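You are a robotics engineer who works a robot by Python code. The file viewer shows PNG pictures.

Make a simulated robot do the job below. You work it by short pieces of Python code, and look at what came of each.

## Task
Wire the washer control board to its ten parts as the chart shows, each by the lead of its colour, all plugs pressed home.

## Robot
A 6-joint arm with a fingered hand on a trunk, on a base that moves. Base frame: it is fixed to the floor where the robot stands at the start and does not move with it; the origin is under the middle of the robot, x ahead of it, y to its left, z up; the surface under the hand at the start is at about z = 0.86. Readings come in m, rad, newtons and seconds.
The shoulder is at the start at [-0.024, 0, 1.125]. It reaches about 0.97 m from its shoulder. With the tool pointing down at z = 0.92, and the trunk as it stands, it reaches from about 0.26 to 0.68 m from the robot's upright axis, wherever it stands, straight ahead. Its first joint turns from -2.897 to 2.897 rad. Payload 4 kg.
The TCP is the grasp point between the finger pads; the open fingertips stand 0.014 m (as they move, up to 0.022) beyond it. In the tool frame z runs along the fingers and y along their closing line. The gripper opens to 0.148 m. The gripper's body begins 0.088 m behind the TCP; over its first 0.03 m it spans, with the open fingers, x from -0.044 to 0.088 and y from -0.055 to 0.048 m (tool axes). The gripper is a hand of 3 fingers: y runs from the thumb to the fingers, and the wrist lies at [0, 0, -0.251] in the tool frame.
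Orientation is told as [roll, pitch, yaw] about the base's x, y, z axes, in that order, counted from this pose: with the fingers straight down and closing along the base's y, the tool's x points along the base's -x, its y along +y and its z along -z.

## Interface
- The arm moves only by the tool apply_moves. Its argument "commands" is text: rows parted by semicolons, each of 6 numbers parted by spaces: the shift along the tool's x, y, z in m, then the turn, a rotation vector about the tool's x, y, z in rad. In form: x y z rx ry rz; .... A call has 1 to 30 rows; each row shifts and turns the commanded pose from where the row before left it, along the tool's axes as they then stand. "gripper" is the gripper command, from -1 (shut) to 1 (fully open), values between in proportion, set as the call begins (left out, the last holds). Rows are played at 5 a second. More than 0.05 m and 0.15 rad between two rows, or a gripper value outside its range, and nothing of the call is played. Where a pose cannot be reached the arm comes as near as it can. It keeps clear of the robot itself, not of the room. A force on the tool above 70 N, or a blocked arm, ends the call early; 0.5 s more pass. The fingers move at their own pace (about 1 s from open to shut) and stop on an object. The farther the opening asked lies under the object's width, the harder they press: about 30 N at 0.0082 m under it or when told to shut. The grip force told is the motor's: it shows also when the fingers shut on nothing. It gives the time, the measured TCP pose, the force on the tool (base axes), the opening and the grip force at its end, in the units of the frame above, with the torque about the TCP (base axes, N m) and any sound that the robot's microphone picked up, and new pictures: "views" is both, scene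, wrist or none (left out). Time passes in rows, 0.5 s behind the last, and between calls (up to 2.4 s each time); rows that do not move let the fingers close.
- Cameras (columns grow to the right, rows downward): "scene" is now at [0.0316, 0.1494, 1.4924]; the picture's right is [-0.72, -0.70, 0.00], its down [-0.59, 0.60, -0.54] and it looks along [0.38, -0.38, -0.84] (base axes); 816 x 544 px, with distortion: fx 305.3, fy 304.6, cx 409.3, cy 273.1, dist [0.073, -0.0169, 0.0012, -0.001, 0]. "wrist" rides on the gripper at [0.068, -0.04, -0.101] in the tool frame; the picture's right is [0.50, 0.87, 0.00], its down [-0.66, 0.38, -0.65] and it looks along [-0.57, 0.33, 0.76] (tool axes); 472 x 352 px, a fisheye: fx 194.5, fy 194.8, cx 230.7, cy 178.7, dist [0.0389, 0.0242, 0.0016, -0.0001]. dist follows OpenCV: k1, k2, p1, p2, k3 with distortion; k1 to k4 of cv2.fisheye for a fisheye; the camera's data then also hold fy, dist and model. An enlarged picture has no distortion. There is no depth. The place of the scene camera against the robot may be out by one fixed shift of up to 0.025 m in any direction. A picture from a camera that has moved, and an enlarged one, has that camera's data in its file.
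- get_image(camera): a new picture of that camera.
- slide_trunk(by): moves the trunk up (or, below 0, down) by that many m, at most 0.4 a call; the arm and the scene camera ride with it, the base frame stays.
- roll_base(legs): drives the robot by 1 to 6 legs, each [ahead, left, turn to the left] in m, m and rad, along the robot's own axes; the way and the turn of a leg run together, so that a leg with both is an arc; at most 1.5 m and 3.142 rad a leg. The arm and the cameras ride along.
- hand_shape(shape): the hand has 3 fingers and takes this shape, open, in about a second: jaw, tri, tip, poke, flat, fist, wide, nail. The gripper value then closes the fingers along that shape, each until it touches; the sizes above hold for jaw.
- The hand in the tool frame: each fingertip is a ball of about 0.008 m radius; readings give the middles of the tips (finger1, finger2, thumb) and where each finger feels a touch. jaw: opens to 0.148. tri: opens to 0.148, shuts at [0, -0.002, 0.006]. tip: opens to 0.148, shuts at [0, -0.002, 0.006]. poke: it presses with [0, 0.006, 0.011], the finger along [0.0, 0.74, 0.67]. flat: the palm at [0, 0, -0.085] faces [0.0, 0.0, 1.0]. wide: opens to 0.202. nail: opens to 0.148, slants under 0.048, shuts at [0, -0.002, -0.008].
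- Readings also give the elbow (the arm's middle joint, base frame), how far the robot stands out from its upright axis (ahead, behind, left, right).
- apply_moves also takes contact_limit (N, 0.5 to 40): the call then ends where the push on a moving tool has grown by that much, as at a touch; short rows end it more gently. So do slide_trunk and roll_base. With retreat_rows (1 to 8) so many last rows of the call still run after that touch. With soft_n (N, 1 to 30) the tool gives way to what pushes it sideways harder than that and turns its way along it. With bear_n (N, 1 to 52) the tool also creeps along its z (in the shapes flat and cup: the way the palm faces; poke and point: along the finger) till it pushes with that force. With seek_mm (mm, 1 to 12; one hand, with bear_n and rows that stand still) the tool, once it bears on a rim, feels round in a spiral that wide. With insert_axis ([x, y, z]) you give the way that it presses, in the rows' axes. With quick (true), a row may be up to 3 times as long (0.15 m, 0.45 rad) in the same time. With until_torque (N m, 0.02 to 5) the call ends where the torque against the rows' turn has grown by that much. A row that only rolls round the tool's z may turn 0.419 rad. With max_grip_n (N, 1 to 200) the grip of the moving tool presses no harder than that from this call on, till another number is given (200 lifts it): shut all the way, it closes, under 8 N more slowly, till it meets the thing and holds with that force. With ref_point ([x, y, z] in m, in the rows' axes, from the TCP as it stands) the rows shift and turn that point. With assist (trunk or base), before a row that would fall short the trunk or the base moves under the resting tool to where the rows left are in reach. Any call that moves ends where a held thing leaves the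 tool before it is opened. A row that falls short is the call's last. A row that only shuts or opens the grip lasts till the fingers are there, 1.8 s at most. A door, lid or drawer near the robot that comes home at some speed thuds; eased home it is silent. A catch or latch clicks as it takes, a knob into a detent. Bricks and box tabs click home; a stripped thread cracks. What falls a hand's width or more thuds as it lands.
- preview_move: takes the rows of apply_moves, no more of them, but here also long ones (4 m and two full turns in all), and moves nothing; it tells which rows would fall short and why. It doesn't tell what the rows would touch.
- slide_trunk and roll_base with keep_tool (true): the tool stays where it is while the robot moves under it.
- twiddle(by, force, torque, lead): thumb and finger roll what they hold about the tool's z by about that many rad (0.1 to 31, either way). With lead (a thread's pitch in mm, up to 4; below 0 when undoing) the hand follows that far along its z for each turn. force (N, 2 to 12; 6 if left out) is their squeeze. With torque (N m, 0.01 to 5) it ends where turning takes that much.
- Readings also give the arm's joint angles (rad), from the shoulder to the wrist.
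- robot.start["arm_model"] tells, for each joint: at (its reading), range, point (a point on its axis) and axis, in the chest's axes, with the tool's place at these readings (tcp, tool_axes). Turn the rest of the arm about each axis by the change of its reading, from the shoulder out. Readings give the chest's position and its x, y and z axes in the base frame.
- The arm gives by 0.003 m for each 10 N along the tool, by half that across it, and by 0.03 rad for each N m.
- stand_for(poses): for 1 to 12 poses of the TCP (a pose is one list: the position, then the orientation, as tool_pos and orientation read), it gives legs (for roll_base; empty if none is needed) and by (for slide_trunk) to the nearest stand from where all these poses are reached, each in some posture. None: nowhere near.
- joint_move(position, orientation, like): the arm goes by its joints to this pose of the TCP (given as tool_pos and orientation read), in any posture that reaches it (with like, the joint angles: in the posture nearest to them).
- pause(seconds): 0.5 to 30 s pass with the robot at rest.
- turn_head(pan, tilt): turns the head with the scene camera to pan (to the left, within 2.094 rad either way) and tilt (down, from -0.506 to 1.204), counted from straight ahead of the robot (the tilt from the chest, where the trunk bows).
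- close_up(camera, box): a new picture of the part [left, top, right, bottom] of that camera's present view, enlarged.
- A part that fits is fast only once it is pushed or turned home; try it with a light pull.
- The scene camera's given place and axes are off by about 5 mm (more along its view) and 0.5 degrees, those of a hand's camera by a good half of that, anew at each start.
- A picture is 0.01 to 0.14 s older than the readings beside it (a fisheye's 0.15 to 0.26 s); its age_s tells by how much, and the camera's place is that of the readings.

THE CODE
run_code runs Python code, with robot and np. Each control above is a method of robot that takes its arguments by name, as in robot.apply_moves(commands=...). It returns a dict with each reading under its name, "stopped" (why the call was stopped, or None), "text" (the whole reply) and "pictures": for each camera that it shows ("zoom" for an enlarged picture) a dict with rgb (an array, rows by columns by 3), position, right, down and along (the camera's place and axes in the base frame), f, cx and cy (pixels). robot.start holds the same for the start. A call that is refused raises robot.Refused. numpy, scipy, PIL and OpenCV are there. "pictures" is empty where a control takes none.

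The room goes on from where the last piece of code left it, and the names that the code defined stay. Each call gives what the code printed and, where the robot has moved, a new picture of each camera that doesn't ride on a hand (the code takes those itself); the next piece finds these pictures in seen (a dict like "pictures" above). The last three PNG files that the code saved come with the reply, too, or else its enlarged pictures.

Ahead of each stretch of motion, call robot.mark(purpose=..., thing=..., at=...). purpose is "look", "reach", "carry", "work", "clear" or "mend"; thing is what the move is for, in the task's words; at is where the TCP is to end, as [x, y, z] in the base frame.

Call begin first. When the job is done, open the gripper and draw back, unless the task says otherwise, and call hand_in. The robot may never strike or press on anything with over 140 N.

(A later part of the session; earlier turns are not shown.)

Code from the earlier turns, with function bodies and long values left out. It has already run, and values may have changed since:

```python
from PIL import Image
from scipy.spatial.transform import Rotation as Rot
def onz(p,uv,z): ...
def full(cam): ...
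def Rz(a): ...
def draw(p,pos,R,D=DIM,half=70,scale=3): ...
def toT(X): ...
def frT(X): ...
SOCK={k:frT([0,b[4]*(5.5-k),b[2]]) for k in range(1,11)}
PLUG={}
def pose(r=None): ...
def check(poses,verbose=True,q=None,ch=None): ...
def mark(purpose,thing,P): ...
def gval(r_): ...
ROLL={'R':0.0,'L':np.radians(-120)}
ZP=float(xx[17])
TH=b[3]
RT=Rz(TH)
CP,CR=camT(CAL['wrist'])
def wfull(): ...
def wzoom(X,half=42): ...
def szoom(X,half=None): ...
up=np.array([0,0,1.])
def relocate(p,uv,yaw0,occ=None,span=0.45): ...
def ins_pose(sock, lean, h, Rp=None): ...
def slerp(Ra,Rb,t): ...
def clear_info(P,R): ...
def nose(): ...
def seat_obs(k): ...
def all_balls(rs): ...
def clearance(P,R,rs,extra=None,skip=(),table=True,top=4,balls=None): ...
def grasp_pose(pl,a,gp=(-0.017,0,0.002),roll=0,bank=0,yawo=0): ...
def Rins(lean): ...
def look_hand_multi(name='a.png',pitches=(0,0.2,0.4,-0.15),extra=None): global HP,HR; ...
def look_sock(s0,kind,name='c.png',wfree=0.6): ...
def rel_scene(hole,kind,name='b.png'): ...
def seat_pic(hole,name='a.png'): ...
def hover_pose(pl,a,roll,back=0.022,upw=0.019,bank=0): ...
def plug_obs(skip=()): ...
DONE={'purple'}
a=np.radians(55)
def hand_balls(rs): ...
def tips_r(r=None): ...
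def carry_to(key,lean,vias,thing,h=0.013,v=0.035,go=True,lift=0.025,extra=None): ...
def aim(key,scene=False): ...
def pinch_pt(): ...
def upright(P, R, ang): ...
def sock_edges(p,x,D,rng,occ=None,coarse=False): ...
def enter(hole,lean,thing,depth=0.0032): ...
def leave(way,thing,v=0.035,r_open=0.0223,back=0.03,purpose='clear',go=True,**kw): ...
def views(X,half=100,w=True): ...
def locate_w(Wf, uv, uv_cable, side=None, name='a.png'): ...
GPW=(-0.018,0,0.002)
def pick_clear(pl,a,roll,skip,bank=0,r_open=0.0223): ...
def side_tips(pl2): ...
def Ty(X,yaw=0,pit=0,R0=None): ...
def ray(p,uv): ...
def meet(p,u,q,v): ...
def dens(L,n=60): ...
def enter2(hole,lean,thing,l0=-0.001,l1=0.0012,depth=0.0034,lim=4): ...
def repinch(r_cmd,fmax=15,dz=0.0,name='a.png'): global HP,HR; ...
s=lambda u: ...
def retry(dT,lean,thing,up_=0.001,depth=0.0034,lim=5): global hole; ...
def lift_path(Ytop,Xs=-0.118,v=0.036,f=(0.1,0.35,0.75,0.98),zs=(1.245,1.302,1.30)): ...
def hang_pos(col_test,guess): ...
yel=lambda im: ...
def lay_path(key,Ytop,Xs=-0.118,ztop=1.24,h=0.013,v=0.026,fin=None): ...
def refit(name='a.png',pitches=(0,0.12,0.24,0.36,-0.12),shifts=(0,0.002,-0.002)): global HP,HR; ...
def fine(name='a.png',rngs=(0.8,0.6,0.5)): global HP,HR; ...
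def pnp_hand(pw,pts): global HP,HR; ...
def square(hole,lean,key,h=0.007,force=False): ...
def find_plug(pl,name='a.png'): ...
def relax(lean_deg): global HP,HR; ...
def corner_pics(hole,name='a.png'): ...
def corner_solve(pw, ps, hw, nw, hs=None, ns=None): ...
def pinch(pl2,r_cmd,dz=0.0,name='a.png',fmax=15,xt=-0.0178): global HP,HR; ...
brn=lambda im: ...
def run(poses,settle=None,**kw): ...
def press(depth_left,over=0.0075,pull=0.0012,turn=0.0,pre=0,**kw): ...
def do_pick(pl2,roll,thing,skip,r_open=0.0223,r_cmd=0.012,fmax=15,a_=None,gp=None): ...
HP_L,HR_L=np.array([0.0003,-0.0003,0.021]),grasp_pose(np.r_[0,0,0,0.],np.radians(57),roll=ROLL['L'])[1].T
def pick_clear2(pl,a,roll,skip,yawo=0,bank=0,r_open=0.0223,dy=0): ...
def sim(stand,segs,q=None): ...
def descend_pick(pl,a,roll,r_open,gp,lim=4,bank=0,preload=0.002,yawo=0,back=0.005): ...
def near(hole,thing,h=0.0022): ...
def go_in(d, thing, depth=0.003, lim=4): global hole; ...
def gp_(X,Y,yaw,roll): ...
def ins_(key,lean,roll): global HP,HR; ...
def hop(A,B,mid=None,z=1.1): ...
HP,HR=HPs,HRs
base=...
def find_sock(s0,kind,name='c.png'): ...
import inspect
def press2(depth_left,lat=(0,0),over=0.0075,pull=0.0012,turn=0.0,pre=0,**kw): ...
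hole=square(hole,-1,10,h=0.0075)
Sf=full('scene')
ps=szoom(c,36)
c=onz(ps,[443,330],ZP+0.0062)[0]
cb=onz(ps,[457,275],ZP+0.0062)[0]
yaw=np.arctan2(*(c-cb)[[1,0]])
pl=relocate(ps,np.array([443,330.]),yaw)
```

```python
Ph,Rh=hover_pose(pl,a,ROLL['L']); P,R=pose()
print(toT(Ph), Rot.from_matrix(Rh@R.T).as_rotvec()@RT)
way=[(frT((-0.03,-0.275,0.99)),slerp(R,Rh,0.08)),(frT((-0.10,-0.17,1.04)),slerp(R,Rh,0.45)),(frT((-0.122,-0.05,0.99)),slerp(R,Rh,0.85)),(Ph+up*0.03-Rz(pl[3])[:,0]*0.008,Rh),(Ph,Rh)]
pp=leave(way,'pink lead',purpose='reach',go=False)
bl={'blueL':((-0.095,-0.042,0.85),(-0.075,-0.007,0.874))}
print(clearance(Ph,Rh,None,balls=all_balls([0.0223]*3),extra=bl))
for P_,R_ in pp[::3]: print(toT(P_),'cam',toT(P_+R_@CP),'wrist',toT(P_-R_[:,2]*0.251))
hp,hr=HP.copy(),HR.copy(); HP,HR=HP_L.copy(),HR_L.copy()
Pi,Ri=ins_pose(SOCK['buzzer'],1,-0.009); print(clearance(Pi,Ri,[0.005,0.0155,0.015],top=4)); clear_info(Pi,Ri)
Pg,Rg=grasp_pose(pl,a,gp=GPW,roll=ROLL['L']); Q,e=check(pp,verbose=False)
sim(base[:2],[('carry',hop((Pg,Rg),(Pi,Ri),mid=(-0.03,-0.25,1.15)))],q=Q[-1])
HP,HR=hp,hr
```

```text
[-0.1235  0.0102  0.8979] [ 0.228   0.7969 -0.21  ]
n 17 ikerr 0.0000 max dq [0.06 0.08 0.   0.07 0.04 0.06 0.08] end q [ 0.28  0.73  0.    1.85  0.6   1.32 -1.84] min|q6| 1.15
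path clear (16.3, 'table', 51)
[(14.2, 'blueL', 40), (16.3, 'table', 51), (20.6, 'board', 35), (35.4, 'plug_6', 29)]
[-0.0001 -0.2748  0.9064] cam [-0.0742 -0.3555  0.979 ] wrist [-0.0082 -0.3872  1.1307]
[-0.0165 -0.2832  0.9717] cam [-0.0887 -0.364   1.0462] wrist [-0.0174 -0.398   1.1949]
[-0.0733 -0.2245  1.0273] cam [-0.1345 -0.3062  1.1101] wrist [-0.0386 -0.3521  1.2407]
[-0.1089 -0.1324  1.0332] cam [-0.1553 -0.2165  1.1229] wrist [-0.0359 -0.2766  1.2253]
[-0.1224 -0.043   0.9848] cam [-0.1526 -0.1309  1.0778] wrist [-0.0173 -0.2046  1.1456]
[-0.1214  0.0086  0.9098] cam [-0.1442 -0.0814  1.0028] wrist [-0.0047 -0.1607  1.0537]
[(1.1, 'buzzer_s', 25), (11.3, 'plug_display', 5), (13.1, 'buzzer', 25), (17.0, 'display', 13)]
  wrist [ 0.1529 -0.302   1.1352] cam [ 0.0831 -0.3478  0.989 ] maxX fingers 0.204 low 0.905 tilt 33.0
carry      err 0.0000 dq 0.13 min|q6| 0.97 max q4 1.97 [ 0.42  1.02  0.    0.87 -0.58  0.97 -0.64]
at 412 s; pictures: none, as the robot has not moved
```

```python
pp=leave(way,'pink lead',purpose='reach')
pl2=find_plug(pl)
```

```text
n 17 ikerr 0.0000 max dq [0.06 0.08 0.   0.07 0.04 0.06 0.08] end q [ 0.28  0.73  0.    1.85  0.6   1.32 -1.84] min|q6| 1.15
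path clear (16.3, 'table', 51)
t 415.5 stop None T [-0.1233  0.0118  0.8981] F [-0.9, -0.2, -0.5] M [0.04, -0.01, 0.0] gap 0.0287 gf 0.0
    {'mean force': [-0.03, 0.38, -0.31], 'fingertips': [[0.0195, 0.0112, 0.0064], [-0.019, 0.011, 0.0065], [-0.0006, -0.0235, 0.0062]], 'joint angles': [0.279, 0.733, 0.0, 1.857, 0.606, 1.325, -1.85], "joints allow a turn about the tool's z of": [4.712, -1.047], 'stops so far': 1}
score 60.22595282381113 [ 0.0005 -0.0001  0.    ]
plug moved by [ 0.      0.0005 -0.0005] 0.004 fit 0.051 free dz -0.0007 0.039 | T [-0.1451  0.0428  0.8662] yaw 2.180
at 416 s; pictures: scene, a.png
```

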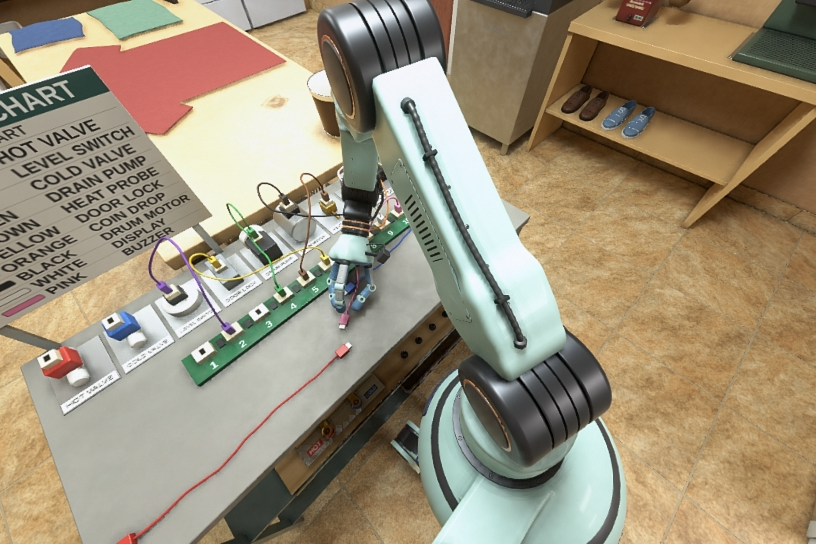

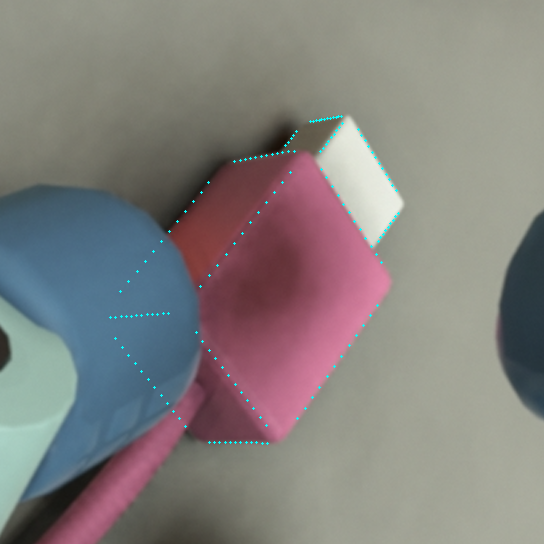

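```python
pl3=do_pick(pl2,ROLL['L'],'pink lead',[('pink','L')],0.0223,0.012,15)
```

```text
[(np.float64(15.6), 'blueL', 0), (16.0, 'board', 35), (33.5, 'plug_6', 81)]
t 418.6 stop None T [-0.1359  0.0267  0.8809] F [-1.2, -1.2, 6.2] M [-0.05, 0.14, 0.0] gap 0.0286 gf 0.1
    {'fingertips': [[0.0195, 0.0112, 0.0064], [-0.019, 0.011, 0.0065], [-0.0004, -0.0207, 0.005]], 'touch': [None, None, [-0.0048, -0.0234, 0.015]], 'joint angles': [0.246, 0.752, 0.0, 1.897, 0.625, 1.264, -1.864], "joints allow a turn about the tool's z of": [4.887, -1.047], 'a touch in row 9; it went on from row 11': '', 'stops so far': 1}
off target [-0.0005 -0.0021  0.0025] tips z [0.0354, 0.0079, 0.0092]
plug moved by [-0.0009 -0.0024  0.0009] 0.003 fit 0.027 free dz 0.0005 0.02 | T [-0.146   0.0404  0.8671] yaw 2.184
[[-0.018  -0.0194  0.001 ]
 [-0.019   0.0174  0.0023]]
t 420.1 stop None T [-0.1347  0.0275  0.8788] F [-0.1, -1.0, 0.2] M [0.03, 0.01, -0.01] gap 0.011 gf 8.2
    {'mean force': [-0.08, -0.05, 1.01], 'fingertips': [[0.0049, 0.0017, 0.0011], [-0.0111, 0.0116, 0.007], [0.0005, -0.0137, 0.0062]], 'touch': [[-0.0005, 0.0055, 0.009], [-0.0086, 0.0073, 0.0068], [-0.0027, -0.0089, 0.0062]], 'joint angles': [0.246, 0.754, 0.0, 1.899, 0.628, 1.258, -1.869], "joints allow a turn about the tool's z of": [4.887, -1.047], 'stops so far': 1}
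in hand shift [ 0.0001 -0.     -0.     -0.0003  0.0019  0.0009] fit 0.037 score 37
   lean 33.4 deg
   tip [-0.0168  0.001   0.0142] touch [-0.0124 -0.0045  0.0067]
   tip [-0.0185 -0.0139  0.0014] touch [-0.0181 -0.009   0.0022]
   tip [-0.0176  0.0139  0.0034] touch [-0.0184  0.0083  0.0023]
[0.0023 0.0014 0.023 ]
at 420 s; pictures: scene, b.png, a.png
```

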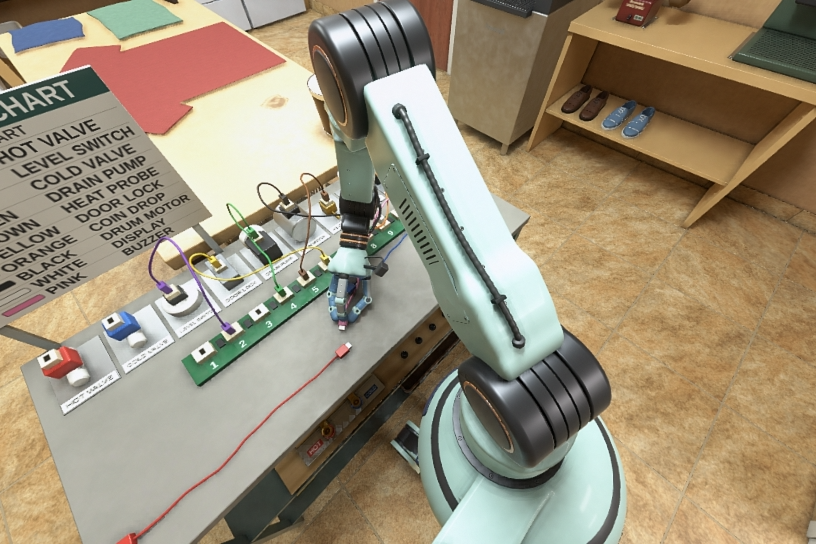

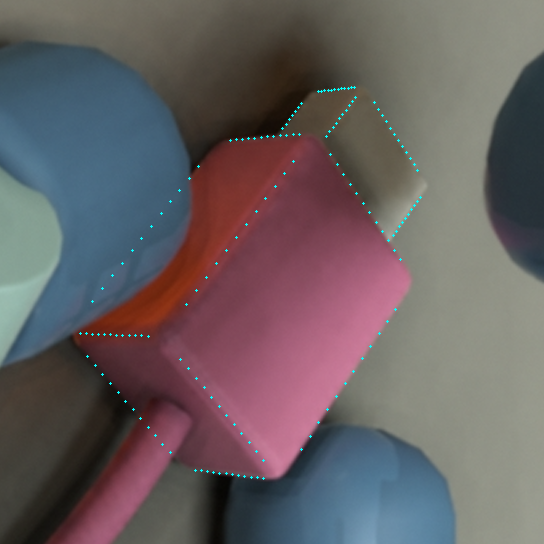

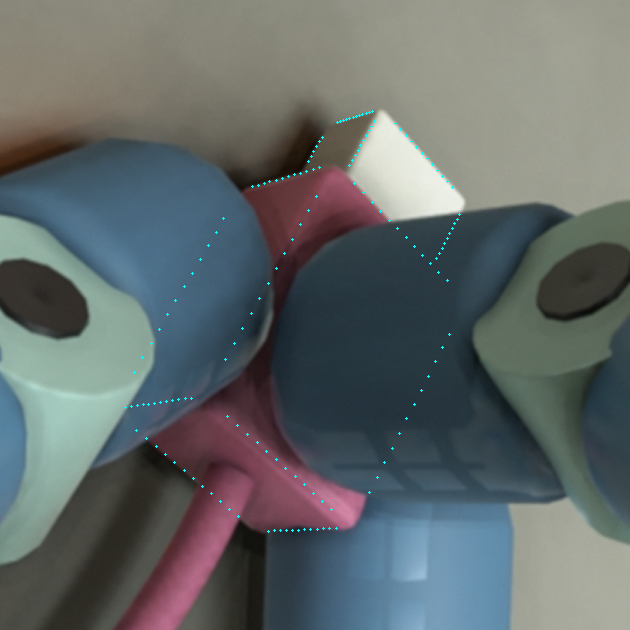

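```python
relax(33)
vias=[((-0.13,-0.015,0.98),0.06),((-0.10,-0.17,1.10),0.38),((-0.01,-0.36,1.12),0.75),((0.115,-0.445,1.04),0.97)]
pp=carry_to('buzzer',1,vias,'pink lead',h=0.014,go=True,v=0.032)
refit(pitches=(0,0.12,-0.12),shifts=(0,)); hole=find_sock(SOCK['buzzer'],'part')
```

```text
lean 33.00020261060587
n 27 ikerr 0.0000 max dq [0.04 0.09 0.   0.09 0.08 0.04 0.11] end q [ 0.43  0.97  0.    0.9  -0.57  0.97 -0.49] min|q6| 0.97
path clear (21.2, 'plug_display', 9) seat [(8.3, 'buzzer_s', 25), (10.8, 'plug_display', 6), (17.4, 'display_s', 9)]
  wrist [ 0.1472 -0.3029  1.1612] cam [ 0.0879 -0.3398  1.008 ] maxX fingers 0.196 low 0.938 tilt 33.0
t 426.4 stop None T [ 0.1517 -0.4406  0.9508] F [-0.8, -0.4, -0.8] M [0.0, 0.01, 0.01] gap 0.0115 gf 5.1
    {'mean force': [0.07, 0.0, -0.03], 'fingertips': [[0.0071, 0.0046, 0.0018], [-0.0134, 0.011, 0.0076], [0.0, -0.0135, 0.0072]], 'touch': [None, [-0.0112, 0.0057, 0.0067], [-0.003, -0.0095, 0.0079]], 'joint angles': [0.431, 0.967, 0.0, 0.899, -0.565, 0.963, -0.492], "joints allow a turn about the tool's z of": [3.491, -2.443], 'stops so far': 1}
in hand shift [ 0.      0.     -0.0001 -0.0009 -0.0017 -0.0021] fit 0.050 score 31
   lean 33.0 deg
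   tip [-0.0141  0.0012  0.0171] touch None
   tip [-0.018  -0.0146  0.002 ] touch [-0.0188 -0.0089  0.0018]
   tip [-0.017   0.0133  0.0012] touch [-0.0171  0.0083  0.0004]
socket shift [ 0.0002 -0.      0.    ] yaw 0.001 fit 0.016 | free [ 0.0005 -0.0005 -0.0005] 0.007 [8 8 8 8] | nose-hole [ 0.0004 -0.0026  0.0151]
at 426 s; pictures: scene, a.png, c.png
```

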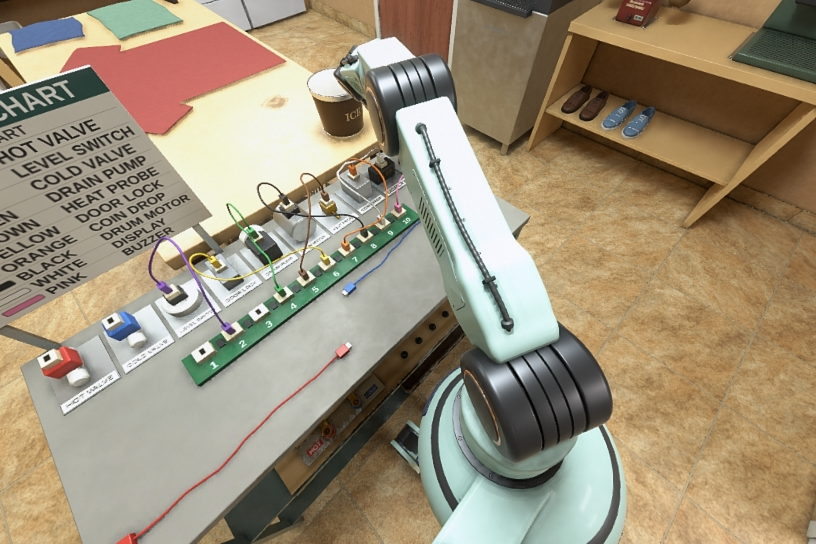

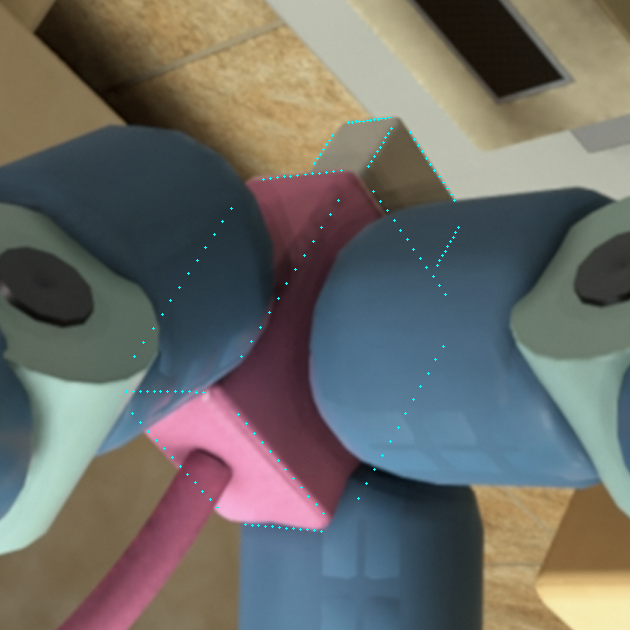

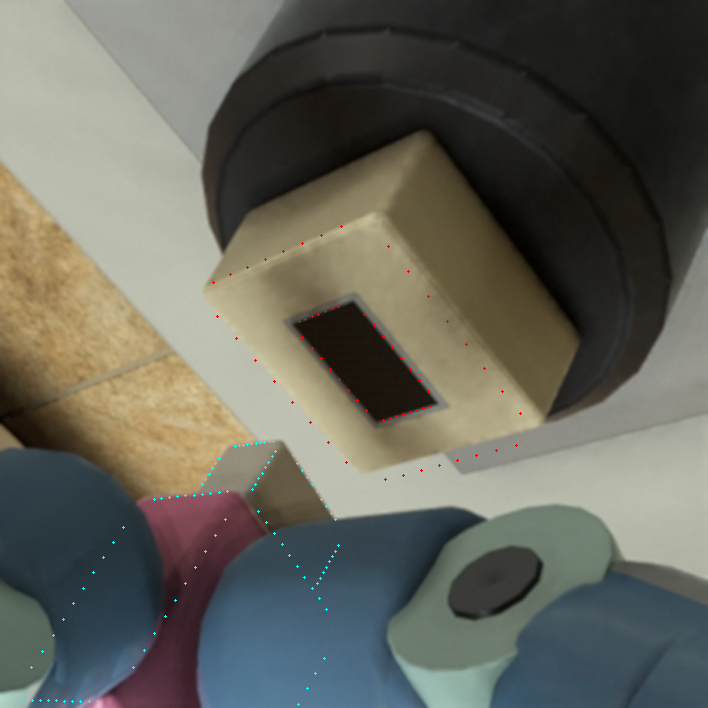

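```python
hole=square(hole,1,'buzzer',h=0.0085,force=True)
P,R=pose(); Pi,Ri=ins_pose(hole,1,0.008); print('left turn',Rot.from_matrix(Ri@R.T).as_rotvec()@RT)
```

```text
turn 0.156
t 427.3 stop None T [ 0.1508 -0.4368  0.9442] F [0.5, -0.1, 0.4] M [0.0, 0.01, -0.03] gap 0.0114 gf 5.5
    {'mean force': [-0.2, 0.24, -0.34], 'fingertips': [[0.008, 0.004, 0.0033], [-0.0134, 0.011, 0.0076], [0.0003, -0.013, 0.0062]], 'touch': [None, [-0.012, 0.006, 0.0082], [-0.0027, -0.0102, 0.0071]], 'joint angles': [0.433, 0.934, 0.0, 0.99, -0.583, 0.876, -0.604], "joints allow a turn about the tool's z of": [3.491, -2.269], 'stops so far': 1}
fine [ 0.0004 -0.0003 -0.0007  0.0287 -0.0058  0.0069] fit 0.039 score 31 lean 33.3
   tip [-0.0127  0.0029  0.0174] touch None
   tip [-0.0184 -0.0142  0.0032] touch [-0.0183 -0.0092  0.0016]
   tip [-0.0179  0.0135  0.0026] touch [-0.0181  0.0095  0.0013]
socket shift [-0.0002  0.0007  0.    ] yaw 0.000 fit 0.010 | free [-0.0005  0.0011  0.0004] 0.005 [8 7 8 8] | nose-hole [ 0.0004 -0.0005  0.0078]
left turn [-0.0044 -0.0028  0.0338]
at 427 s; pictures: scene, a.png, c.png
```

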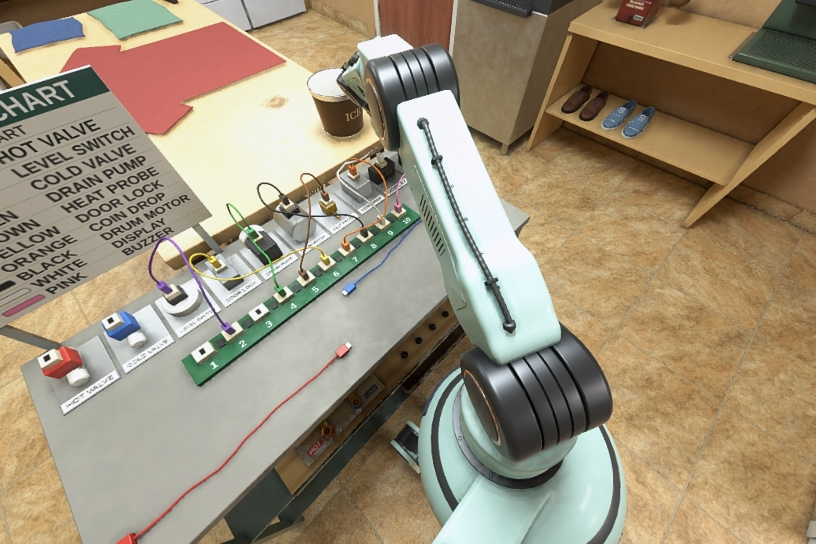

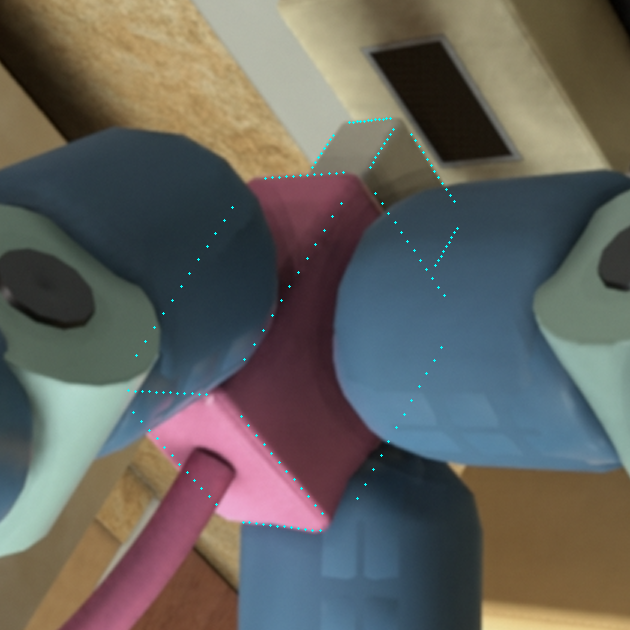

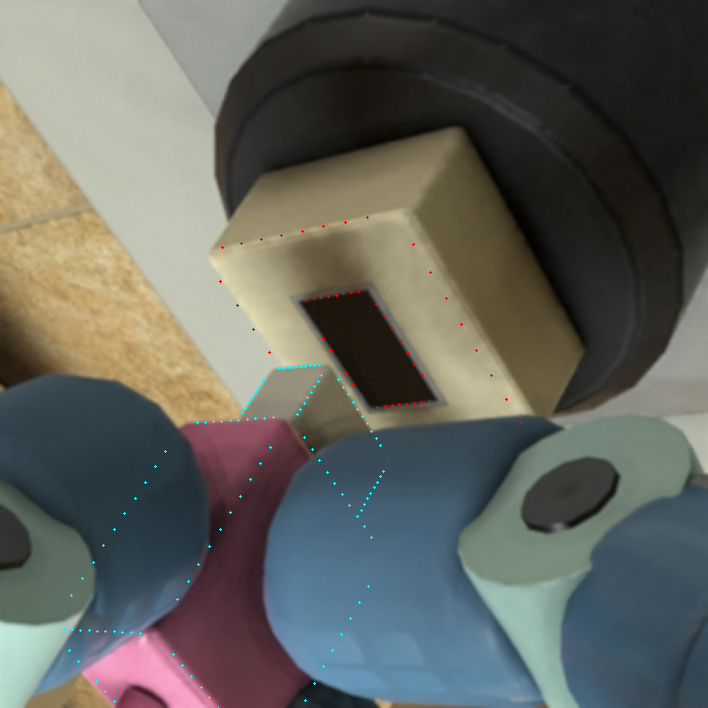

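```python
pw,ps=near(hole,'pink lead',h=0.002)
```

```text
t 428.2 stop None T [ 0.1514 -0.4354  0.939 ] F [-0.6, 0.9, -0.6] M [0.0, 0.01, 0.02] gap 0.011 gf 5.4
    {'mean force': [0.26, 0.1, 0.12], 'fingertips': [[0.0074, 0.0036, 0.0028], [-0.0134, 0.011, 0.0076], [0.0003, -0.013, 0.0062]], 'touch': [None, [-0.0121, 0.0064, 0.0074], [-0.0028, -0.0109, 0.0073]], 'joint angles': [0.433, 0.941, 0.0, 0.991, -0.588, 0.871, -0.595], "joints allow a turn about the tool's z of": [3.491, -2.269], 'stops so far': 1}
[0.001  0.001  0.0026]
at 428 s; pictures: scene, a.png
```

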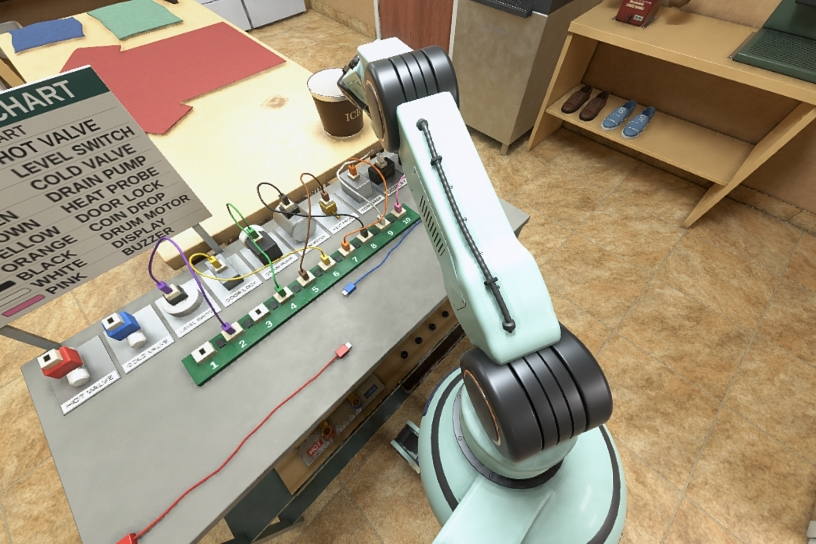

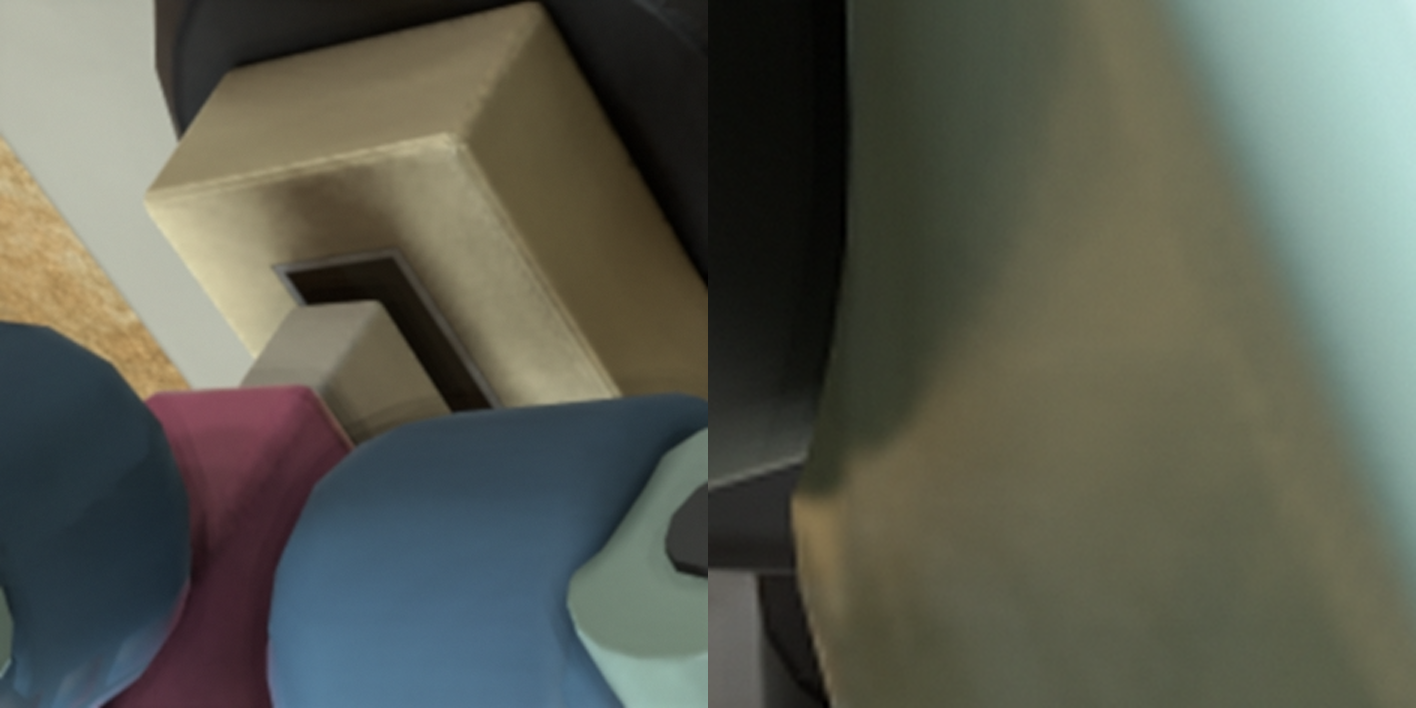

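```python
d1=corner_solve(pw,ps,(392,258),(380,301)); d2=corner_solve(pw,ps,(286,274),(299,306))
fine('a.png'); hole=look_sock(hole,'part','c.png')
```

```text
wrist [ 2.8572 -2.7838  0.    ] [ 0.7941 -1.0942 -1.    ]
wrist [ 2.4149 -0.6798  0.    ] [ 0.7893 -1.1595 -1.    ]
fine [ 0.0004 -0.0002 -0.0002  0.0034 -0.0115  0.0099] fit 0.023 score 33 lean 34.1
   tip [-0.0137  0.0034  0.0174] touch None
   tip [-0.0189 -0.0138  0.0037] touch [-0.0194 -0.0091  0.0026]
   tip [-0.0181  0.0139  0.003 ] touch [-0.0184  0.0104  0.0012]
socket shift [0.0011 0.0006 0.    ] yaw 0.000 fit 0.004 | free [0.0011 0.0006 0.    ] 0.003 [8 0 0 8] | nose-hole [-0.      0.0002  0.0022]
at 428 s; pictures: a.png, c.png
```

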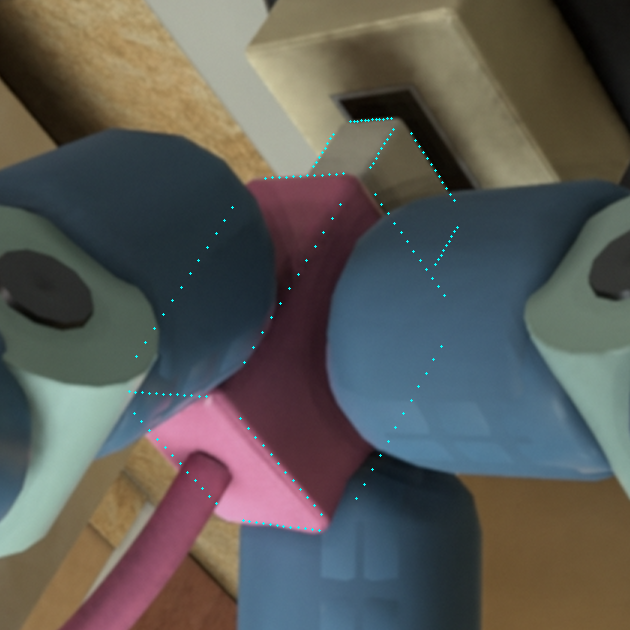

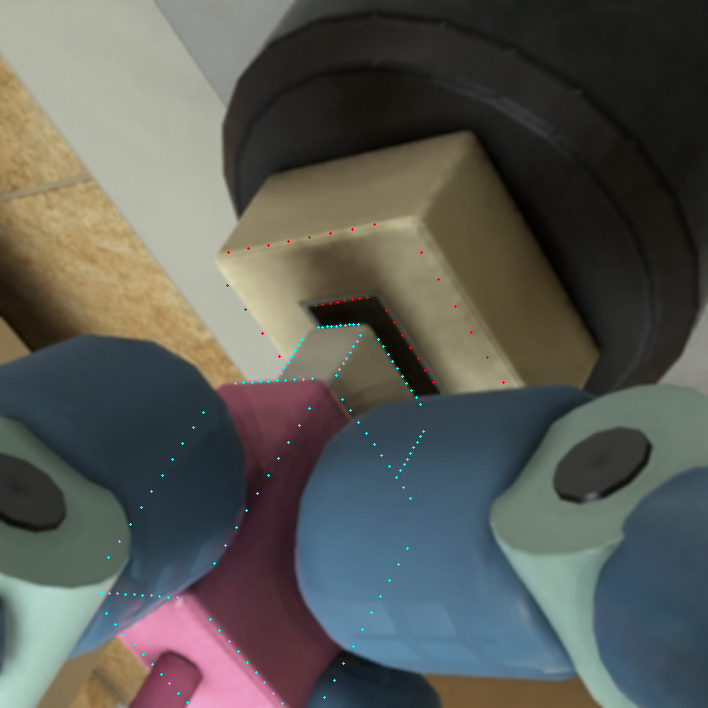

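```python
go_in(np.array([0.0001,0.0005,0.0021]),'pink lead')
```

```text
t 430.1 stop None T [ 0.1503 -0.4369  0.9346] F [0.5, 0.3, 1.7] M [0.01, 0.01, 0.03] gap 0.0116 gf 5.8
    {'mean force': [0.71, 0.07, 1.56], 'fingertips': [[0.0069, 0.004, 0.0014], [-0.0139, 0.0108, 0.0069], [-0.0002, -0.0148, 0.0075]], 'touch': [None, [-0.0115, 0.0057, 0.0069], [-0.003, -0.0102, 0.0067]], 'joint angles': [0.435, 0.944, 0.0, 0.998, -0.593, 0.86, -0.588], "joints allow a turn about the tool's z of": [3.491, -2.269], 'stops so far': 1}
[-0.0011 -0.001  -0.0023]
at 430 s; pictures: scene, a.png
```

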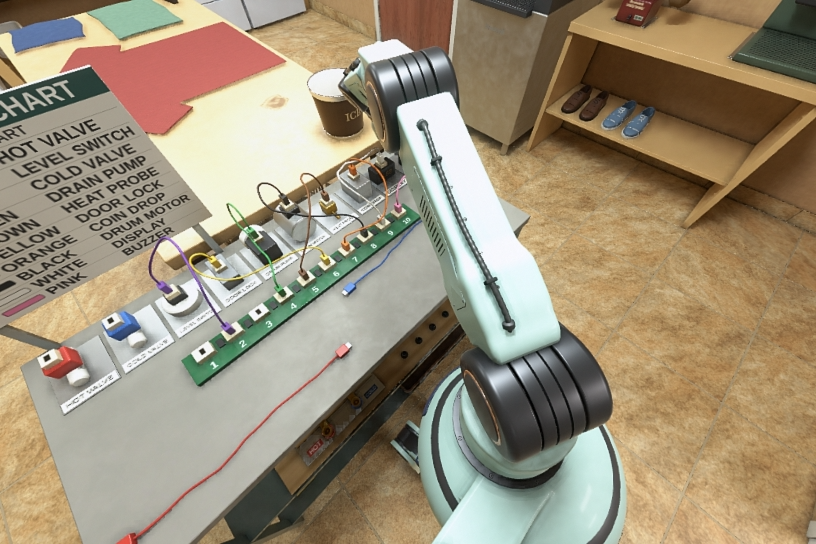

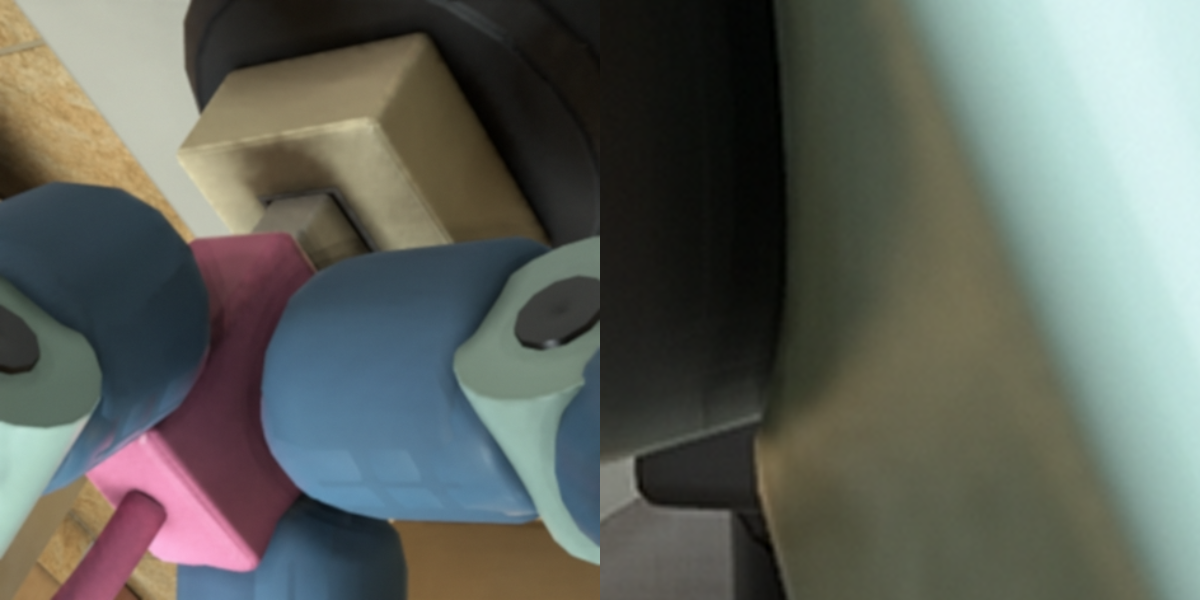

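```python
refit(pitches=(0,0.12,-0.12),shifts=(0,)); fine('a.png'); P,R=pose(); print('axis',(R@HR[:,0])@RT,'nose-hole',(nose()-hole)@RT)
pw=wzoom(hole+up*0.001,10); Image.fromarray(pw['rgb']).resize((944,944),Image.BICUBIC).save('b.png')
```

```text
in hand shift [ 0.0002 -0.     -0.0003 -0.0071 -0.0054 -0.0033] fit 0.042 score 20
   lean 33.5 deg
   tip [-0.0158  0.0014  0.0196] touch None
   tip [-0.0186 -0.0147  0.0039] touch [-0.0191 -0.0091  0.0037]
   tip [-0.0198  0.0143  0.0035] touch [-0.0203  0.0089  0.0037]
fine [-0.0001  0.0001  0.      0.0182 -0.0002 -0.0031] fit 0.035 score 20 lean 33.5
   tip [-0.0157  0.0016  0.0195] touch None
   tip [-0.0184 -0.0147  0.0042] touch [-0.0189 -0.0091  0.0038]
   tip [-0.0198  0.0143  0.0033] touch [-0.0202  0.0089  0.0036]
axis [ 0.1068  0.0105 -0.9942] nose-hole [ 0.0016 -0.0024 -0.0025]
at 430 s; pictures: a.png, b.png
```

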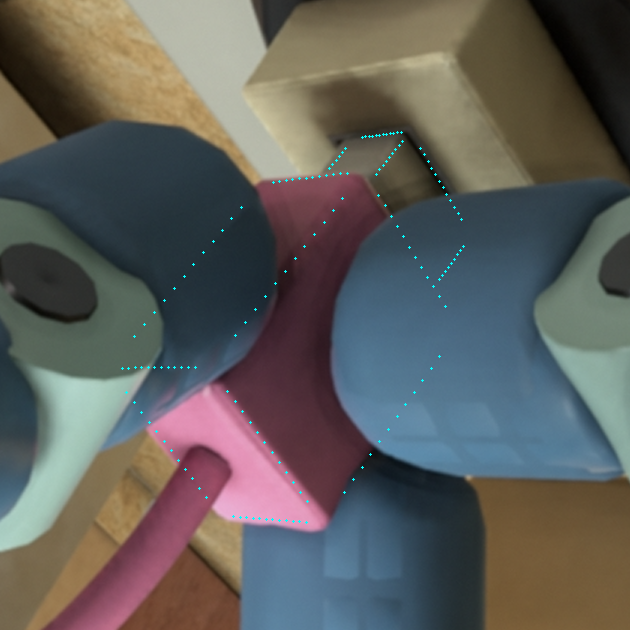

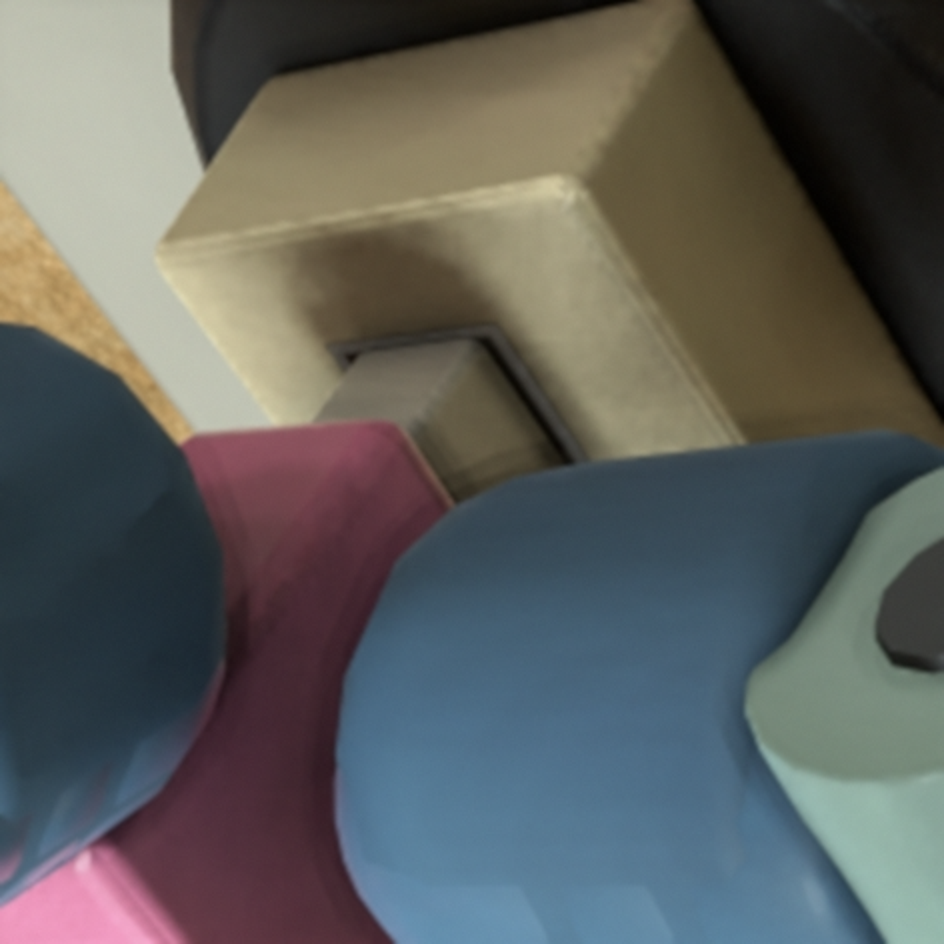

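```python
mark('work','pink lead',pose()[0]-up*0.007)
r=press2(0.0065,lat=(0.0004,0.0),over=0.008,pull=0.0022,turn=np.radians(33.5-28),pre=2,gripper=gval(0.010),max_grip_n=16)
seat_pic(hole)
```

```text
t 433.3 stop None T [ 0.151  -0.4388  0.9287] F [0.0, -0.7, -7.9] M [0.07, 0.02, -0.03] gap 0.0107 gf 15.8
    {'mean force': [0.07, -0.15, -7.0], 'fingertips': [[0.0013, 0.0012, -0.0015], [-0.013, 0.0109, 0.0069], [0.0001, -0.0138, 0.0066]], 'touch': [[-0.0035, -0.0008, 0.0074], [-0.0113, 0.0065, 0.007], [-0.002, -0.0082, 0.0076]], 'joint angles': [0.464, 0.97, 0.0, 0.925, -0.436, 0.901, -0.738], "joints allow a turn about the tool's z of": [3.665, -2.269], 'heard': 'snap', 'stops so far': 1}
sunk [ 0.0007 -0.002  -0.0059]
at 433 s; pictures: scene, a.png
```

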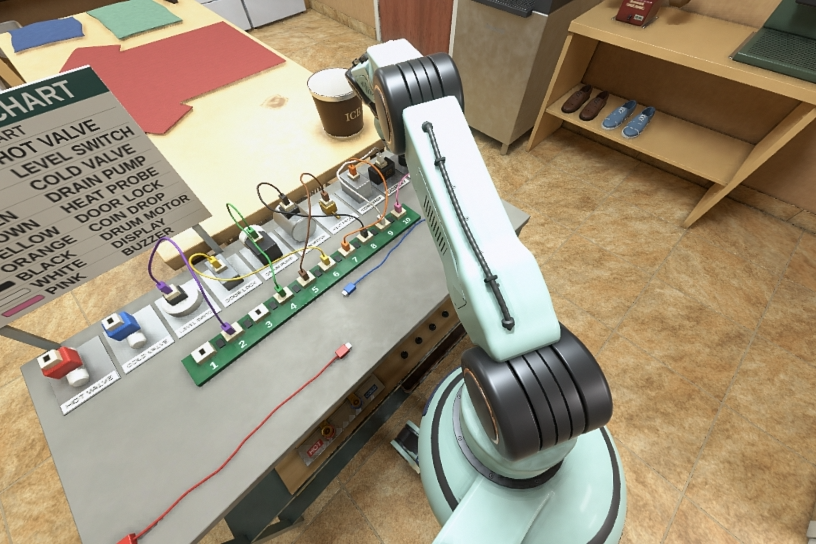

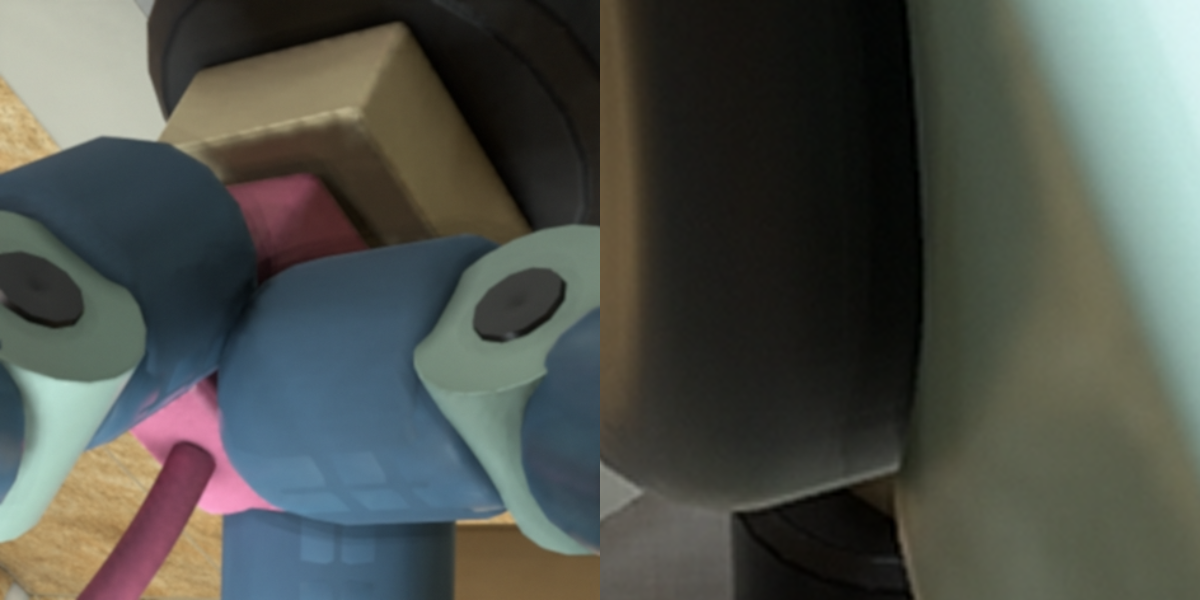

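```python
seat_obs('buzzer'); DONE.add('pink'); PLUG.pop(('pink','L'),None)
Wf=wfull(); Image.fromarray(Wf['rgb']).resize((1416,1056),Image.BICUBIC).save('a.png')
pl=PLUG[('blue','R')]; print(toT(pl[:3]),pl[3]-TH)
print(pick_clear(pl,a,ROLL['R'],[('blue','R')]))
Ph,Rh=hover_pose(pl,a,ROLL['R']); P,R=pose(); print(toT(Ph), Rot.from_matrix(Rh@R.T).as_rotvec()@RT); clear_info(Ph,Rh); clear_info(P,R)
print(clearance(Ph,Rh,None,balls=all_balls([0.0223]*3)))
```

```text
[-0.0423 -0.4442  0.8667] -1.4579765181103683
[(33.8, 'plug_10', 81), (40.3, 'board', 80), (np.float64(181.3), 'blueL', 0)]
[-0.0467 -0.4055  0.8979] [-0.5159  0.721   0.8735]
  wrist [-0.0698 -0.2012  1.0419] cam [-0.1238 -0.352   0.9899] maxX fingers -0.002 low 0.878 tilt 55.0
  wrist [ 0.1359 -0.3244  1.1516] cam [ 0.0754 -0.3564  0.9977] maxX fingers 0.199 low 0.916 tilt 27.4
[(16.3, 'table', 25), (34.0, 'plug_10', 80), (39.4, 'board', 33), (46.0, 's10', 29)]
at 433 s; pictures: a.png
```

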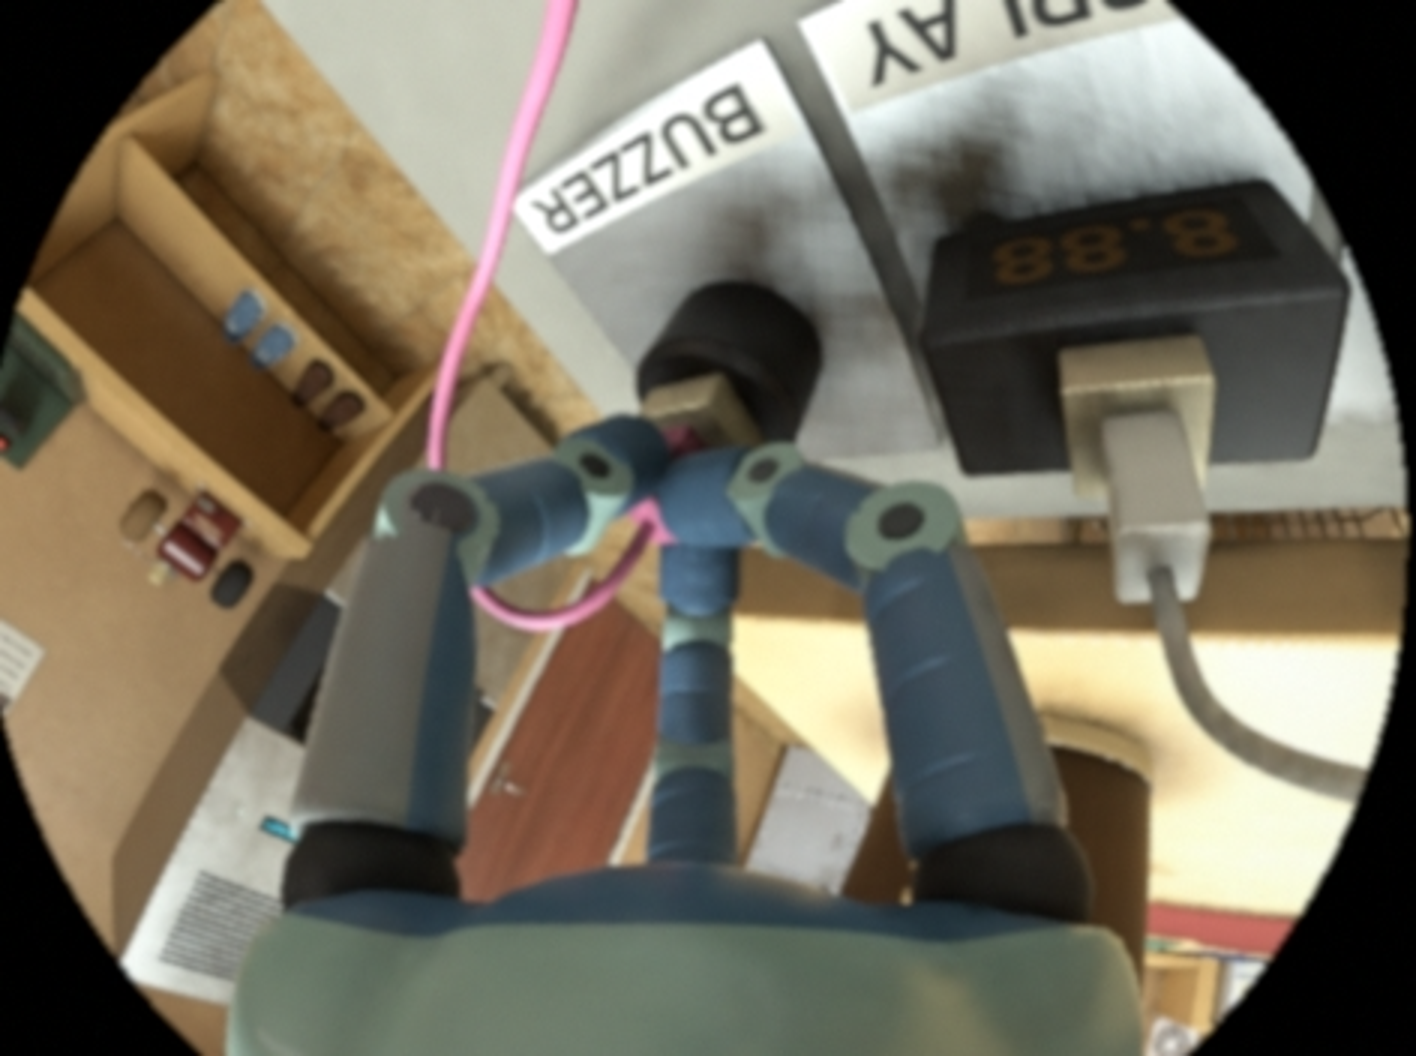

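```python
way=[(frT((0.135,-0.42,1.03)),slerp(R,Rh,0.1)),(frT((0.035,-0.41,1.07)),slerp(R,Rh,0.45)),(frT((-0.055,-0.395,1.0)),slerp(R,Rh,0.85)),(Ph+up*0.035-Rz(pl[3])[:,0]*0.012-RT[:,0]*0.005,Rh),(Ph,Rh)]
pp=leave(way,'blue lead',purpose='reach')
pl2=find_plug(pl)
```

```text
n 17 ikerr 0.0000 max dq [0.01 0.1  0.   0.16 0.19 0.05 0.11] end q [ 0.41  0.68  0.    2.02 -1.84  0.79 -0.36] min|q6| 0.72
path clear (16.3, 'table', 25)
t 437.2 stop None T [-0.0485 -0.4032  0.9007] F [-0.4, 0.1, -0.2] M [0.01, -0.03, 0.02] gap 0.0282 gf 0.0
    {'mean force': [0.33, -0.2, -0.12], 'fingertips': [[0.0179, 0.0103, 0.0058], [-0.0206, 0.0122, 0.0057], [-0.0002, -0.0228, 0.0059]], 'joint angles': [0.401, 0.677, 0.0, 2.025, -1.838, 0.798, -0.361], "joints allow a turn about the tool's z of": [3.316, -2.618], 'stops so far': 1}
score 53.83776584080831 [-0.0026  0.0035  0.    ]
plug moved by [-0.      0.      0.0001] 0.001 fit 0.049 free dz 0.0001 0.044 | T [-0.0449 -0.4407  0.8668] yaw -1.472
at 437 s; pictures: scene, a.png
```

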